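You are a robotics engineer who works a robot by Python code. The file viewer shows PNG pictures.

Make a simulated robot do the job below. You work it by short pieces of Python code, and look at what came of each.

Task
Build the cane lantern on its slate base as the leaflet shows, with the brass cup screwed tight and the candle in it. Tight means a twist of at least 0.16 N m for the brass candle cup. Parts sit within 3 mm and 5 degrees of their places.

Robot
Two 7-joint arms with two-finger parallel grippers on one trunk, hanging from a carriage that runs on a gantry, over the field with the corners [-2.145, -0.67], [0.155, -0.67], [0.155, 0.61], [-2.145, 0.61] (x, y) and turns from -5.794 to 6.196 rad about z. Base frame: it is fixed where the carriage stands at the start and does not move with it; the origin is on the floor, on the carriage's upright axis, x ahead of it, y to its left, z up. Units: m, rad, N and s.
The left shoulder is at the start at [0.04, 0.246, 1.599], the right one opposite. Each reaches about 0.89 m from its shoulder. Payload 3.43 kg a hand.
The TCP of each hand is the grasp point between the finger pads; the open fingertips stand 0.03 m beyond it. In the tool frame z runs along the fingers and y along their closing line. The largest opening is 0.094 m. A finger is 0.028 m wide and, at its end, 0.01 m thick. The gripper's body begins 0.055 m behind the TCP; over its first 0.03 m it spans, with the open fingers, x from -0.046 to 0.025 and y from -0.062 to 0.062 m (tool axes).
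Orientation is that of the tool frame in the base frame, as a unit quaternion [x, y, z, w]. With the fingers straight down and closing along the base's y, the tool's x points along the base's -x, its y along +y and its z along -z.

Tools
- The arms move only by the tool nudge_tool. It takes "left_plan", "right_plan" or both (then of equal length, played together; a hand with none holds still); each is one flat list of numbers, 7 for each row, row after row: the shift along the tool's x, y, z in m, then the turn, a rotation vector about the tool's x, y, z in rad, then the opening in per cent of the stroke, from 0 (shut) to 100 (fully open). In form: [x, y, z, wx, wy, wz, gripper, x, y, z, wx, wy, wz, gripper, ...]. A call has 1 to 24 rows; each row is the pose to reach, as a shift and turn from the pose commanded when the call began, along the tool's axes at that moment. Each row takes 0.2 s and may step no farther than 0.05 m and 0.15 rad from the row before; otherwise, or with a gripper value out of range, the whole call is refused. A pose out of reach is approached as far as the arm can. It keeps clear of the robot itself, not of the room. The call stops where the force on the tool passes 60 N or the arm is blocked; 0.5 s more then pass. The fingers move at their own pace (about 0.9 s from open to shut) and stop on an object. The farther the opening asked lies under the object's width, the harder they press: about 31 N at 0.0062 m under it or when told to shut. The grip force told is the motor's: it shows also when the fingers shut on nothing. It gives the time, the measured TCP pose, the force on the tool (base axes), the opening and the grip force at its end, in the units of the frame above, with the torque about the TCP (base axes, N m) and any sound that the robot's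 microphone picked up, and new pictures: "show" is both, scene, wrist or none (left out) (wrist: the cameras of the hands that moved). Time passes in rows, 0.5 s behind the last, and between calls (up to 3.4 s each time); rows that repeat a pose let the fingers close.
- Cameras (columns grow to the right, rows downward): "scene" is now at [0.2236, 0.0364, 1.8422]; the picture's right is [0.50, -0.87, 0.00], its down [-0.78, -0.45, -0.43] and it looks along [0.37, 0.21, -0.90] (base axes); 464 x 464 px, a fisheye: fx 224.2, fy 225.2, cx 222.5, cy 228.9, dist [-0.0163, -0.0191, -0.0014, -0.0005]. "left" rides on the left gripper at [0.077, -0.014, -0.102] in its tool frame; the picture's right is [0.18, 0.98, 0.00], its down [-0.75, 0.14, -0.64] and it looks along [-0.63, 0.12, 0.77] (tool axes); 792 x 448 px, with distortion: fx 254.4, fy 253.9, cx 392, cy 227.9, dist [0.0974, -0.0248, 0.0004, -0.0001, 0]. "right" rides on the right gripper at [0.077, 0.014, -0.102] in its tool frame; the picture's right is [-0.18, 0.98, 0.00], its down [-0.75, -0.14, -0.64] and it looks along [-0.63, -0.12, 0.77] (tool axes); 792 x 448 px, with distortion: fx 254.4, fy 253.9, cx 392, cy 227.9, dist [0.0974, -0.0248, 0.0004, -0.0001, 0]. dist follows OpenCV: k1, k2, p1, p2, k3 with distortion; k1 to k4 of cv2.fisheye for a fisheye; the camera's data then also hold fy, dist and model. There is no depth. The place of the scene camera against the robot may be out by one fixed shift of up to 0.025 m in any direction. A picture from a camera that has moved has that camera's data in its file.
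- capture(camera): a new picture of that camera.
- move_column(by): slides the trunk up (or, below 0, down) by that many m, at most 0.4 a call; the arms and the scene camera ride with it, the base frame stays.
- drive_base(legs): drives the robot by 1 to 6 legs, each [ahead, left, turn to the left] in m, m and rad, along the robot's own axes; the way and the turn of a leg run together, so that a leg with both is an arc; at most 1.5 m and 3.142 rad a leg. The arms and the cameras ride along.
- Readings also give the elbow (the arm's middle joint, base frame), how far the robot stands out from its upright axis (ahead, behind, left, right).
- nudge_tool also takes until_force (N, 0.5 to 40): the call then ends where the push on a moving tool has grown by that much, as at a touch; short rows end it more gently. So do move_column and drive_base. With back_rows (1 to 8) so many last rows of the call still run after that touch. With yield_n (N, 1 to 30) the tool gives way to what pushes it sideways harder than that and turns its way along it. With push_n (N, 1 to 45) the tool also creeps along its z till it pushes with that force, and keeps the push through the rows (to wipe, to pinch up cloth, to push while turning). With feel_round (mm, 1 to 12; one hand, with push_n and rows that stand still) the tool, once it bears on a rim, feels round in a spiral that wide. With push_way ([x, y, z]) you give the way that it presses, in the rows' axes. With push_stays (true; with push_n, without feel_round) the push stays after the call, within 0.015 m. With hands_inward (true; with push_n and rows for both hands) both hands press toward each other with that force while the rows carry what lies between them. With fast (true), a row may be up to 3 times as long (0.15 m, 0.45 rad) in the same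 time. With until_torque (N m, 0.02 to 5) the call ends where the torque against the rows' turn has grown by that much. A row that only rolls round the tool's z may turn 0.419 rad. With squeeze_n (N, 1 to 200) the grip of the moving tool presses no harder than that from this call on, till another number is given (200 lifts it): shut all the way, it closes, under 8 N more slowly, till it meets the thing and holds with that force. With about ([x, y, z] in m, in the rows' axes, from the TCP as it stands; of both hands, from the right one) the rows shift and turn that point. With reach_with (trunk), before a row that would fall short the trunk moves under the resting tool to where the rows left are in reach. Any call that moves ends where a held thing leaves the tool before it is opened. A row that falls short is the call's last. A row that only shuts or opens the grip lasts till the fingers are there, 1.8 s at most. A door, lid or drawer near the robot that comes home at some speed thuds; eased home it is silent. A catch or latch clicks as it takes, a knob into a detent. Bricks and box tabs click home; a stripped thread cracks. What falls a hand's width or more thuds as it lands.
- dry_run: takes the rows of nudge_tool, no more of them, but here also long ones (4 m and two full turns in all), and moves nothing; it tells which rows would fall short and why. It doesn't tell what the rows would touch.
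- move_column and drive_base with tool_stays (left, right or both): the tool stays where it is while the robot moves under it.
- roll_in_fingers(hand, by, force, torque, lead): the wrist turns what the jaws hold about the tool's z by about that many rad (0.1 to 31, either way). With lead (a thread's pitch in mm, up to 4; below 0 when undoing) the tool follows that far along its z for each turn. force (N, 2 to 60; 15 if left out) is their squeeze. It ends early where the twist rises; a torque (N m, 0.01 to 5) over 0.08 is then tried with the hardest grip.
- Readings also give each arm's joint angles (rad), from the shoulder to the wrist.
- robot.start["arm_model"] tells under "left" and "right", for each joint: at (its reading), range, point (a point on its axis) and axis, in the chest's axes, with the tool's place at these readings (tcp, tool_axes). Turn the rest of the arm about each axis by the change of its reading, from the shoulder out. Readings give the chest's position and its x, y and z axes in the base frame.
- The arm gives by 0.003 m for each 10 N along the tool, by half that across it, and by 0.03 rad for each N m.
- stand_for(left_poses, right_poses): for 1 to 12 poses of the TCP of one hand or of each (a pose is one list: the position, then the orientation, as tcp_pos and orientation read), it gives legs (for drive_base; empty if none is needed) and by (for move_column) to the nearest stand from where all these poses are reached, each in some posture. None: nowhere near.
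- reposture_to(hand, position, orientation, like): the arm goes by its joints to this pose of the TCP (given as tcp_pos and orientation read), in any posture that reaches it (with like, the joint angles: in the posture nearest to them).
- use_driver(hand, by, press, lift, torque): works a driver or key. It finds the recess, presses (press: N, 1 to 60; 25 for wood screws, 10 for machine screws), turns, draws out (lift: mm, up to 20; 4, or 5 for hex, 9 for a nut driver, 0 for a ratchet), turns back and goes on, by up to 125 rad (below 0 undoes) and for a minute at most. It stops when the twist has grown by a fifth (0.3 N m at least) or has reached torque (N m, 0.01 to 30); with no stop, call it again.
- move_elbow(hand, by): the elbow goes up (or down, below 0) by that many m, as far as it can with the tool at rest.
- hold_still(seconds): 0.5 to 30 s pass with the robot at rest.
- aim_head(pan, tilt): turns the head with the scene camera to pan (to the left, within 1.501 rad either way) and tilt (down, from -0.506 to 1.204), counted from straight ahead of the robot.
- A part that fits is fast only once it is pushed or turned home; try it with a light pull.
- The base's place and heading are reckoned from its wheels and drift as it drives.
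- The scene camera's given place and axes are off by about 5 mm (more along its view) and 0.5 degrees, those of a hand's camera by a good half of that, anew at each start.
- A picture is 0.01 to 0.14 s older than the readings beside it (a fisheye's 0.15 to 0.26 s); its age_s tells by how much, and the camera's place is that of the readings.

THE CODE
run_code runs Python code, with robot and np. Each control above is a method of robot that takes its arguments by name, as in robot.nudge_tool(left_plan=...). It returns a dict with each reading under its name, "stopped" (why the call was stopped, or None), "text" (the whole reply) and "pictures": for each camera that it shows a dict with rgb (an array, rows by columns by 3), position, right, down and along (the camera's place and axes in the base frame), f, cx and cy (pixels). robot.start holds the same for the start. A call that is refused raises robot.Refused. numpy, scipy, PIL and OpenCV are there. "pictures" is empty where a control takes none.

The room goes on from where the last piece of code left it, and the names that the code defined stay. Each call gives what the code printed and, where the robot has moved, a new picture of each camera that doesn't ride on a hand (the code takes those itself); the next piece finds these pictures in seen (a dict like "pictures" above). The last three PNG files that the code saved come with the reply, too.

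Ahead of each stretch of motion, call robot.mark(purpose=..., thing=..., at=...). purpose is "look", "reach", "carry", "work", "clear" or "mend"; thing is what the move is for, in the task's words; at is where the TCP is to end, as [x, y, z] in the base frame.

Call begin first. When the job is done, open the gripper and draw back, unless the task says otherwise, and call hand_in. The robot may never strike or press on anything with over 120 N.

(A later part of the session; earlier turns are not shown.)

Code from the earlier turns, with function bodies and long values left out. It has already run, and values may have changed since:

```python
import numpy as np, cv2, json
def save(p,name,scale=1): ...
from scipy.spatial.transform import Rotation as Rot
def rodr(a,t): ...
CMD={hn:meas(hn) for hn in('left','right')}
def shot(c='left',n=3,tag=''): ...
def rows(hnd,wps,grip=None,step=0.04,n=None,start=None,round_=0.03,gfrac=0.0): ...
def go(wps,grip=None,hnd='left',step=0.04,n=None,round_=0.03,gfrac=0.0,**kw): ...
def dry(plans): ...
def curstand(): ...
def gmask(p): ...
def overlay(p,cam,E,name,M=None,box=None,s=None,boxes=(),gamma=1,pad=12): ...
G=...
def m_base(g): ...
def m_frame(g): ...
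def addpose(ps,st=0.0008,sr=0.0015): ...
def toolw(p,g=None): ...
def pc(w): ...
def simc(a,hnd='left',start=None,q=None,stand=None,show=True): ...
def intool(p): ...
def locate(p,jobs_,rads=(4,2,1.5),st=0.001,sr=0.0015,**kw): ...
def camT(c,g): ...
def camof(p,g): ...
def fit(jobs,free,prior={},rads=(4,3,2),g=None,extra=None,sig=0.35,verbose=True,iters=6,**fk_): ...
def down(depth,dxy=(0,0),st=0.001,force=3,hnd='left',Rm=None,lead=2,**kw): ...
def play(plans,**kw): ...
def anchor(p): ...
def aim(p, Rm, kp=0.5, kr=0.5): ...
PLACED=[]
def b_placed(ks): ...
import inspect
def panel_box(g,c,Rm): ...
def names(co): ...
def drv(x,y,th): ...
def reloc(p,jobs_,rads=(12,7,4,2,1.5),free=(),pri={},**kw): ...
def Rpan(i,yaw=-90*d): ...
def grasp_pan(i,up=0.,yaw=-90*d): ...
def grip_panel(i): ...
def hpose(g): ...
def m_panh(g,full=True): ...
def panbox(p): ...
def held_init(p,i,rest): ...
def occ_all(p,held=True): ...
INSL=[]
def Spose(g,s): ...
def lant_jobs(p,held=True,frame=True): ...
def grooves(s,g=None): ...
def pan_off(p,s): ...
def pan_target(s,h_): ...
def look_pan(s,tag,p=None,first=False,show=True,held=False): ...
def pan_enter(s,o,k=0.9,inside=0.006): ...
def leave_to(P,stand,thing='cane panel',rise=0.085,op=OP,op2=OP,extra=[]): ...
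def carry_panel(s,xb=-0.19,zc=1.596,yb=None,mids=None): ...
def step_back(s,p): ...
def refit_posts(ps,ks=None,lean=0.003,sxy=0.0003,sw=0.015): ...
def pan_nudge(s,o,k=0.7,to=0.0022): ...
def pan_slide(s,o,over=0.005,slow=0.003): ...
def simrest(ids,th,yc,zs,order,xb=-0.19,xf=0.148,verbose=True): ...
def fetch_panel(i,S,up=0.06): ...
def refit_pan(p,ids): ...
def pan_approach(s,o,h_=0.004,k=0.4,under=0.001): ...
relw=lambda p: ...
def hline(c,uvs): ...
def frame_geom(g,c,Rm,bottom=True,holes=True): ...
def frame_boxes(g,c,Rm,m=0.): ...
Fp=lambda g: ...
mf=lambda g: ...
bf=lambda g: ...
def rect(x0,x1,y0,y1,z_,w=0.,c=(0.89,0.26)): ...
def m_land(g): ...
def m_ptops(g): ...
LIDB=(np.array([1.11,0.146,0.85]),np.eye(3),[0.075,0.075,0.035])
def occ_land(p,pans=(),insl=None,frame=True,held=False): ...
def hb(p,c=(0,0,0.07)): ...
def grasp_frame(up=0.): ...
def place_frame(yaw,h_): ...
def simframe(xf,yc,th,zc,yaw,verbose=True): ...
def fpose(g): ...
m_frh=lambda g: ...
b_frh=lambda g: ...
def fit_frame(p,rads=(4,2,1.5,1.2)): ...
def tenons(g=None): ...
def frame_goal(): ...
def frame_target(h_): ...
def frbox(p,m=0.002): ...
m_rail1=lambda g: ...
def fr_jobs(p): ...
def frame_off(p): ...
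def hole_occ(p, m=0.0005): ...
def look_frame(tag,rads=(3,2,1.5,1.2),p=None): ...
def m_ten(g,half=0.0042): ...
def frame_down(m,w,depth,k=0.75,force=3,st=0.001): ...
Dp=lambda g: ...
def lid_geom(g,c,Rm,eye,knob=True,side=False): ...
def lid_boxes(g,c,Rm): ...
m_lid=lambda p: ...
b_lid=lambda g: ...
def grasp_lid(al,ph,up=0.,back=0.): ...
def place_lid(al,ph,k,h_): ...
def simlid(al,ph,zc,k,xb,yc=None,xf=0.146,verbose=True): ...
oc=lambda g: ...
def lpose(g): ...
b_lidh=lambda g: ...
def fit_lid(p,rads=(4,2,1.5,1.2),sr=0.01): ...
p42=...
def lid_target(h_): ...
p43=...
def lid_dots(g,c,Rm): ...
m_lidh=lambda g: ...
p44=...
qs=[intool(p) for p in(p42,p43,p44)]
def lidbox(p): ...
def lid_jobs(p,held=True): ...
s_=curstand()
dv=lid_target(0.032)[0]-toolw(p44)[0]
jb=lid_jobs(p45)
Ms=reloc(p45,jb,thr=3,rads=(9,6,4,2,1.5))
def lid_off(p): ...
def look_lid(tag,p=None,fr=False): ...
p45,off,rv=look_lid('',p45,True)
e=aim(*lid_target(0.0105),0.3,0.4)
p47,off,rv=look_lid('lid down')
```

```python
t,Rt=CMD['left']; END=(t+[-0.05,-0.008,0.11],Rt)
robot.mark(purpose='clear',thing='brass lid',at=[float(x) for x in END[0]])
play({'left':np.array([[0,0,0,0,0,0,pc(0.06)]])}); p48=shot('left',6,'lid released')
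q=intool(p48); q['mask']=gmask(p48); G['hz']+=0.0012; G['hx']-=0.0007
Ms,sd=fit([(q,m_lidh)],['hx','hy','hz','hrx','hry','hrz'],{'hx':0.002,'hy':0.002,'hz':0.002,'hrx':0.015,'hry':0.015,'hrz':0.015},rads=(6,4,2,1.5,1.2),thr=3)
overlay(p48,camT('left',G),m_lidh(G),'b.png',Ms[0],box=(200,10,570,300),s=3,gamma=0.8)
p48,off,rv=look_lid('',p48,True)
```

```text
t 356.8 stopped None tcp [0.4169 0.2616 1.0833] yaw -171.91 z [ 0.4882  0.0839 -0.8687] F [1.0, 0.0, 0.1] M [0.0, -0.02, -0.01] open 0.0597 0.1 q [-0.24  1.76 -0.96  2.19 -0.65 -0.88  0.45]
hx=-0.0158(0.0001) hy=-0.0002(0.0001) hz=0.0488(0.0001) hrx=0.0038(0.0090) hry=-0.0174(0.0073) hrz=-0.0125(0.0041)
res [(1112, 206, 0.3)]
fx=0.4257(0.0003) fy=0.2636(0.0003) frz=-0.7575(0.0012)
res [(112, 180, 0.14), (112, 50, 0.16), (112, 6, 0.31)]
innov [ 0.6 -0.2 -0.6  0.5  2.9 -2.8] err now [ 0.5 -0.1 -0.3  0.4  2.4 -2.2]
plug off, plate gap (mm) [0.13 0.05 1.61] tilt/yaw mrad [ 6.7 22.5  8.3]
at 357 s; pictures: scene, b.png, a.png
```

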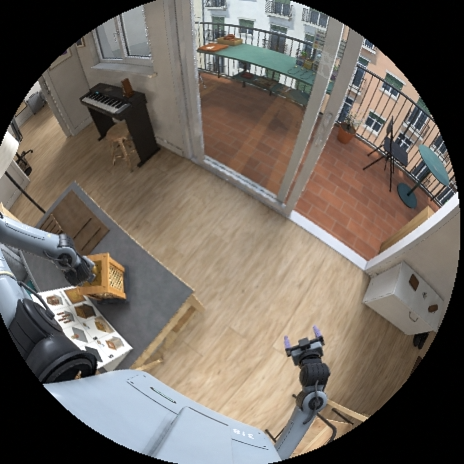

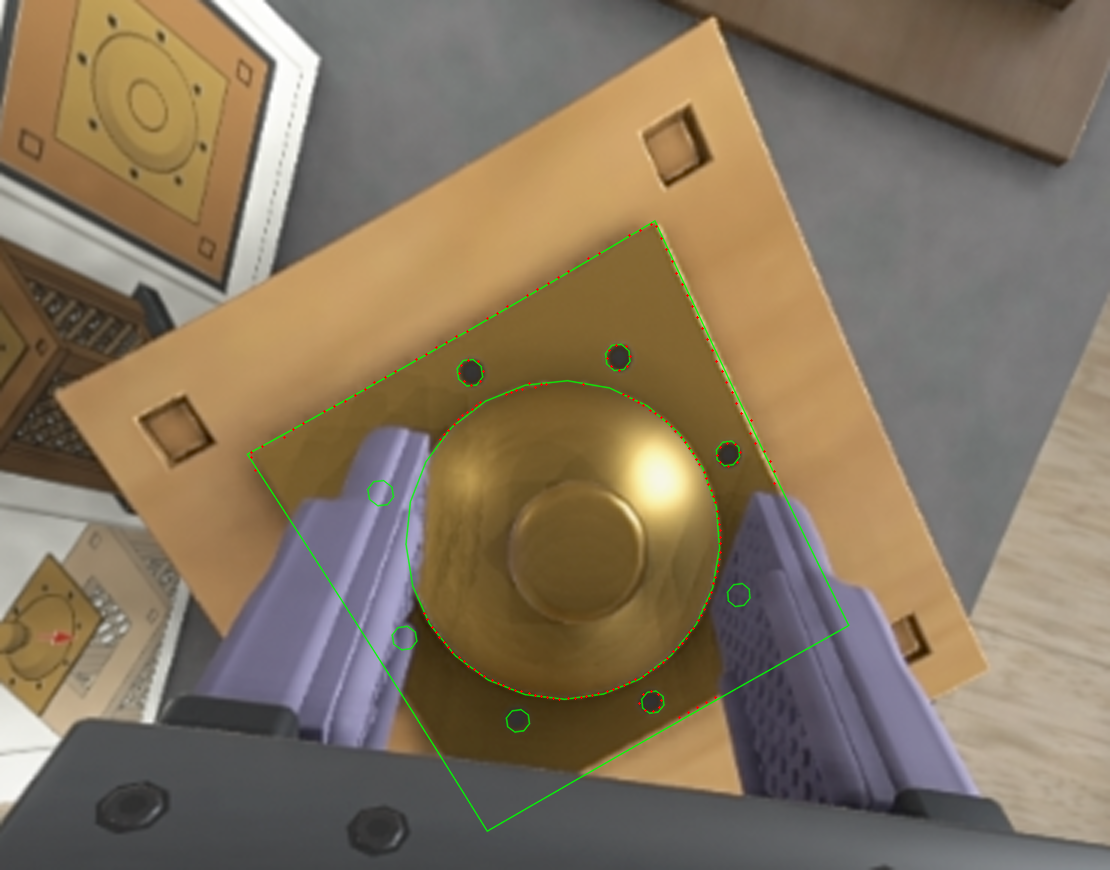

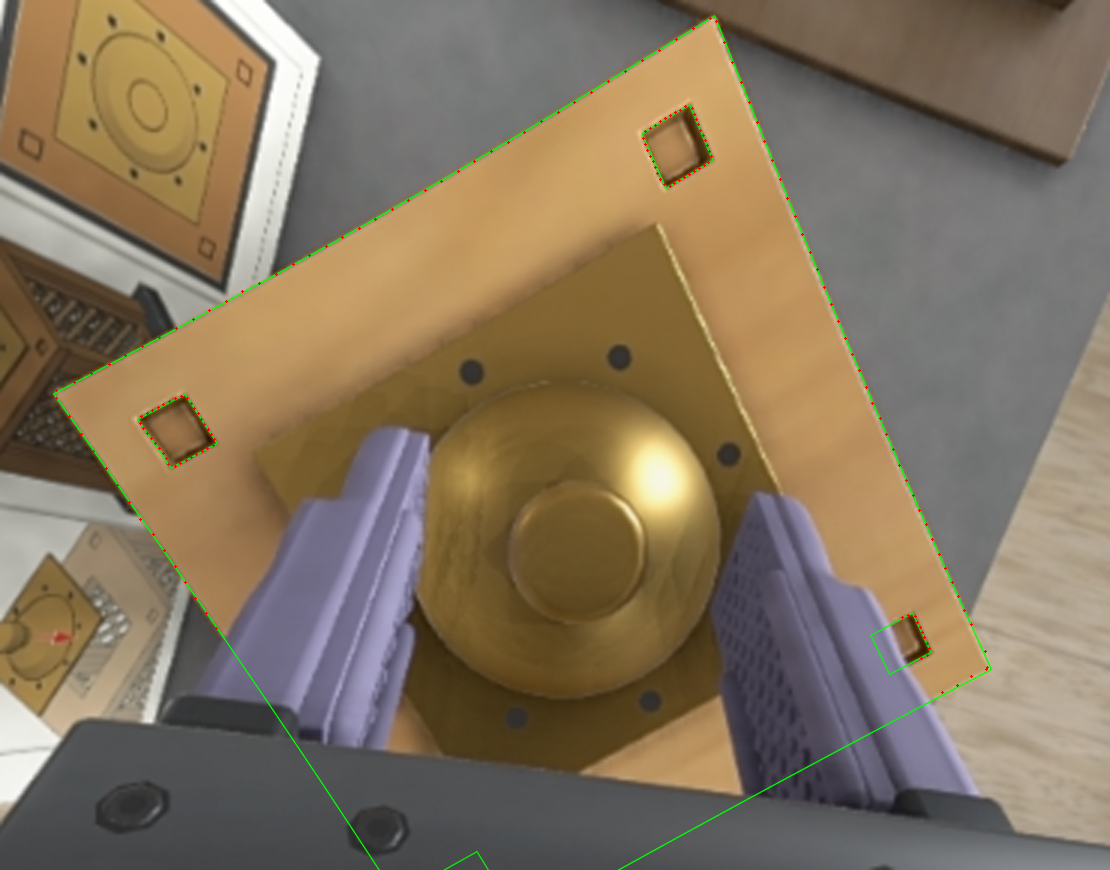

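```python
t,Rt=CMD['left']; END=(np.array([0.35,0.08,1.16]),Rt)
a=rows('left',[(t+[-0.008,0,0.06],Rt),END],grip=100,round_=0.025,gfrac=0.3); Q=simc(a)
if 'every row' in dry({'left':a})['text']:
    robot.mark(purpose='clear',thing='brass lid',at=[float(x) for x in END[0]])
    play({'left':a}); p49=shot('left',8,'final'); save(p49,'a.png',2)
```

```text
[-0.23  1.8  -0.96  2.25 -0.68 -0.88  0.5 ] err 0.0000 elbow [0.44 0.32 1.59] tcp [0.413 0.261 1.1  ] leaf 0.225 
[-0.2   1.91 -0.95  2.34 -0.73 -0.84  0.58] err 0.0000 elbow [0.43 0.31 1.62] tcp [0.408 0.26  1.135] leaf 0.242 
[-0.16  1.84 -0.8   2.36 -1.01 -0.81  0.73] err 0.0001 elbow [0.43 0.31 1.6 ] tcp [0.398 0.231 1.146] leaf 0.273 
[-0.14  1.69 -0.63  2.33 -1.32 -0.79  0.86] err 0.0000 elbow [0.44 0.32 1.55] tcp [0.387 0.197 1.149] leaf 0.304 
[-0.96  1.74  0.24  2.31 -1.4  -0.72  0.99] err 0.0000 elbow [0.44 0.27 1.55] tcp [0.376 0.164 1.152] leaf 0.335 
[-1.07  1.95  0.32  2.28 -1.32 -0.6   1.1 ] err 0.0000 elbow [0.42 0.21 1.58] tcp [0.366 0.13  1.155] leaf 0.366 
[-1.13  2.08  0.4   2.23 -1.3  -0.51  1.15] err 0.0001 elbow [0.41 0.17 1.59] tcp [0.355 0.097 1.158] leaf 0.397 
[-1.13  2.16  0.41  2.21 -1.27 -0.46  1.17] err 0.0000 elbow [0.4  0.15 1.6 ] tcp [0.35 0.08 1.16] leaf 0.413 
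every row is in reach
t 359.8 stopped None tcp [0.3489 0.0801 1.159 ] yaw -171.64 z [ 0.4934  0.0853 -0.8656] F [0.0, -0.7, 0.4] M [0.0, 0.02, -0.04] open 0.0936 0.1 q [-1.07  2.27  0.28  2.22 -1.16 -0.42  1.21]
at 360 s; pictures: scene, a.png
```

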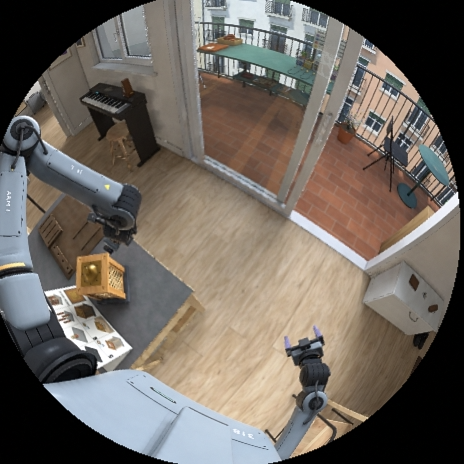

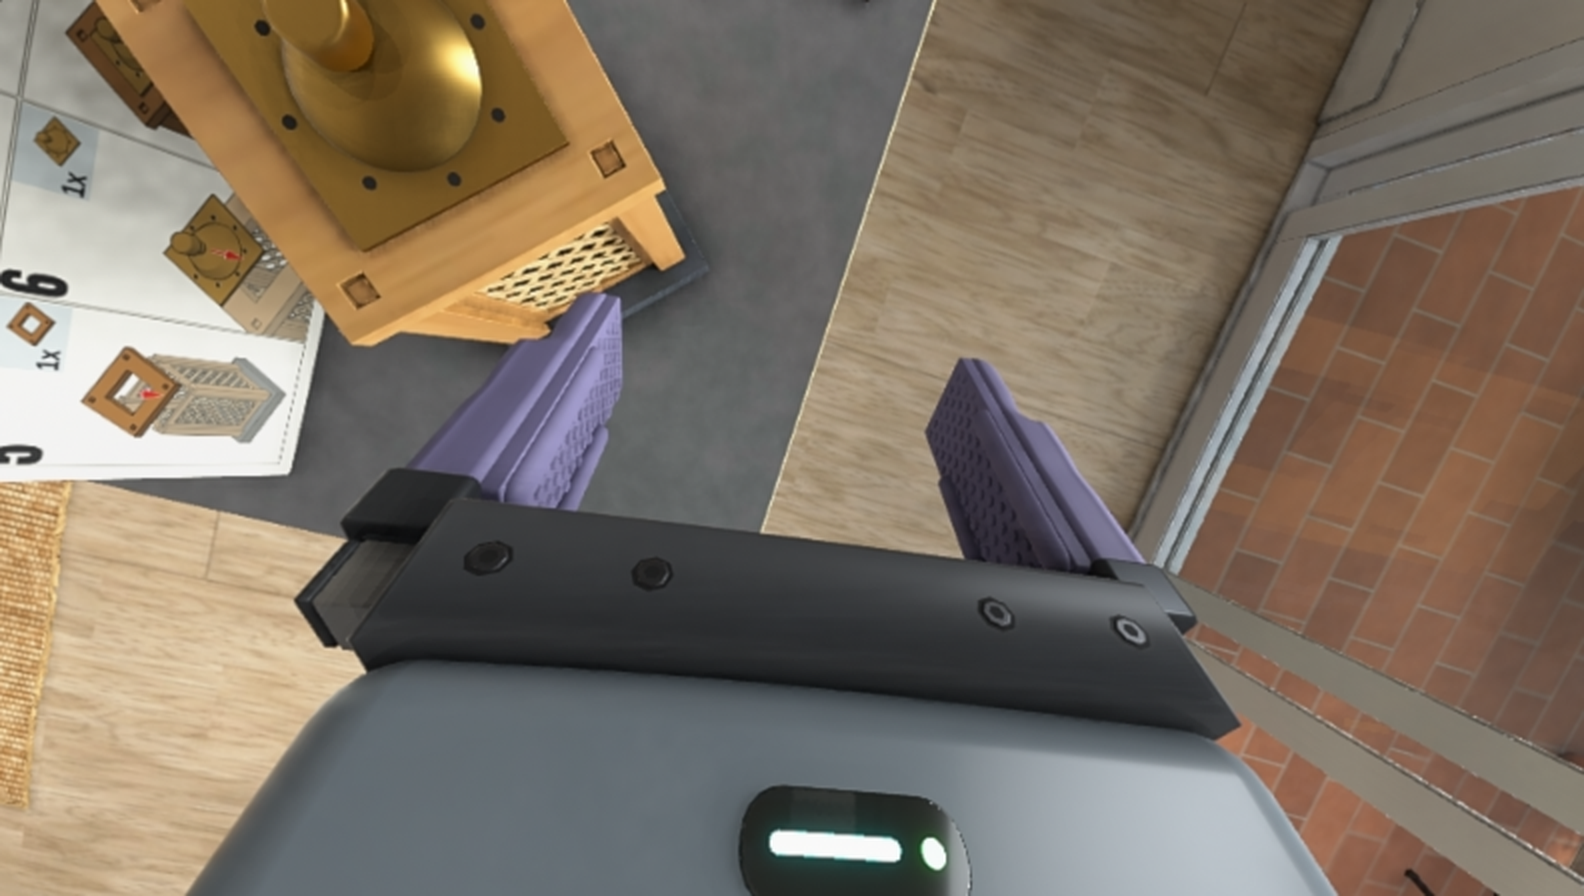

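```python
from PIL import Image
out=[]
for cam in ("scene","left"):
    r=robot.capture(camera=cam)
    pic=r["pictures"][cam]
    im=Image.fromarray(np.asarray(pic["rgb"]).astype(np.uint8))
    im=im.resize((im.width*2,im.height*2),Image.LANCZOS)
    im.save(f"final_{cam}.png")
    print(cam, np.round(pic["position"],3))
print(r["text"][:1500])
```

```text
scene [-0.085  0.093  1.78 ]
left [0.362 0.096 1.286]
taken
at 360 s; pictures: final_scene.png, final_left.png
```

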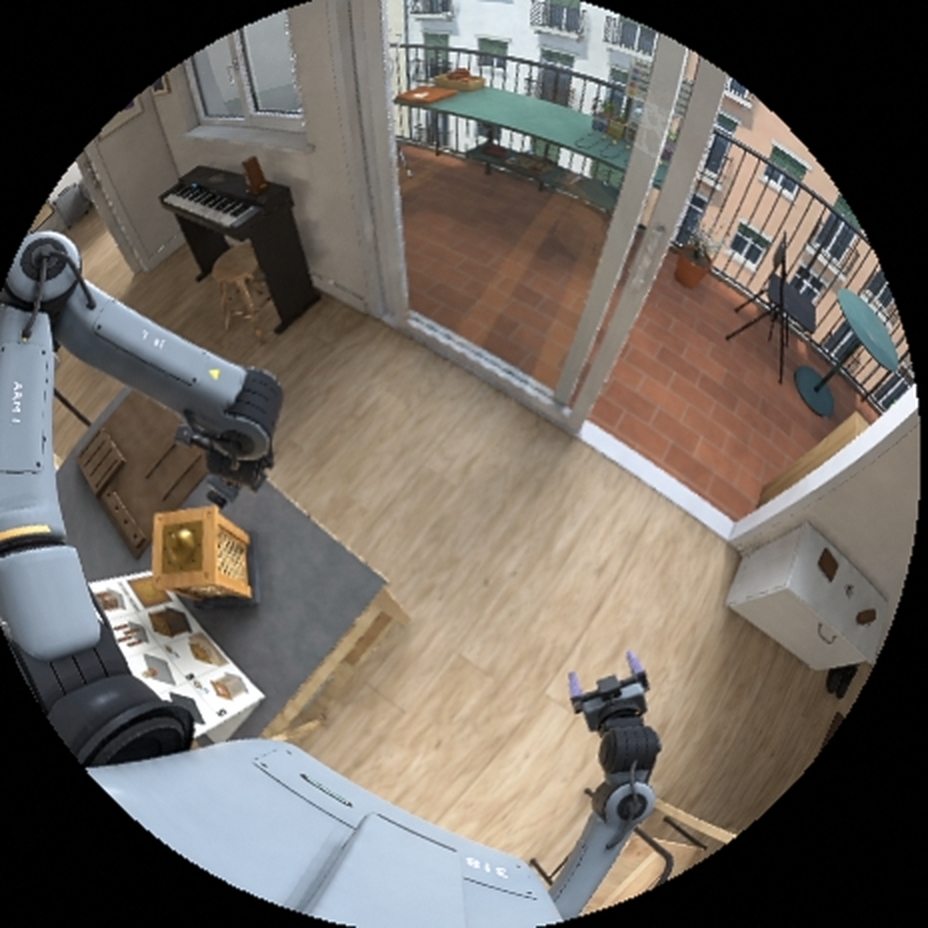

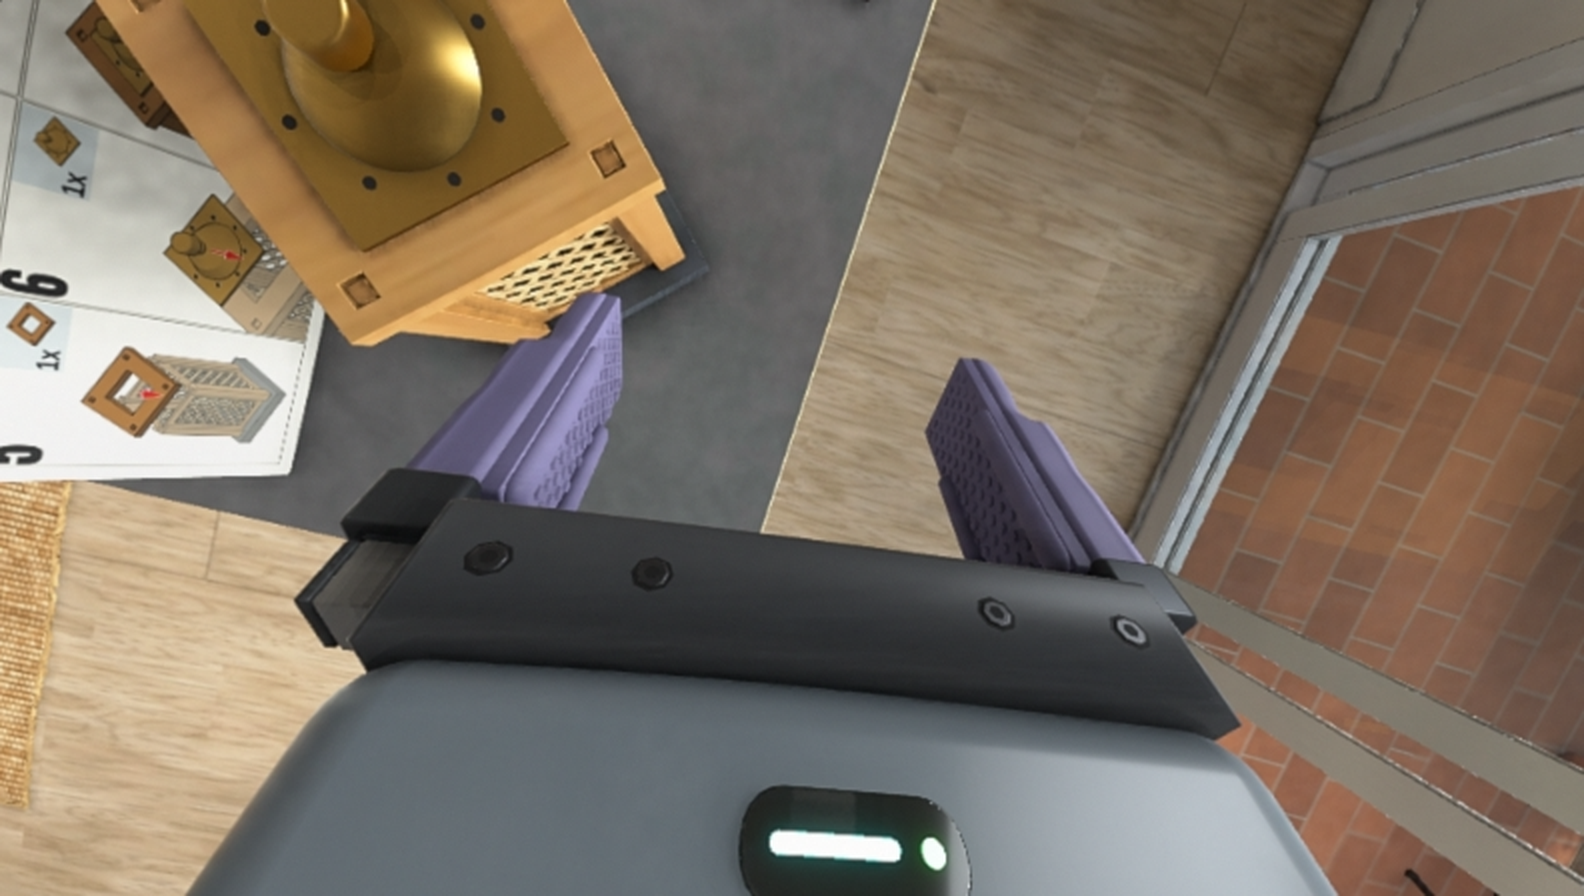

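Request:
hand_in()

```text
Handed in.
```

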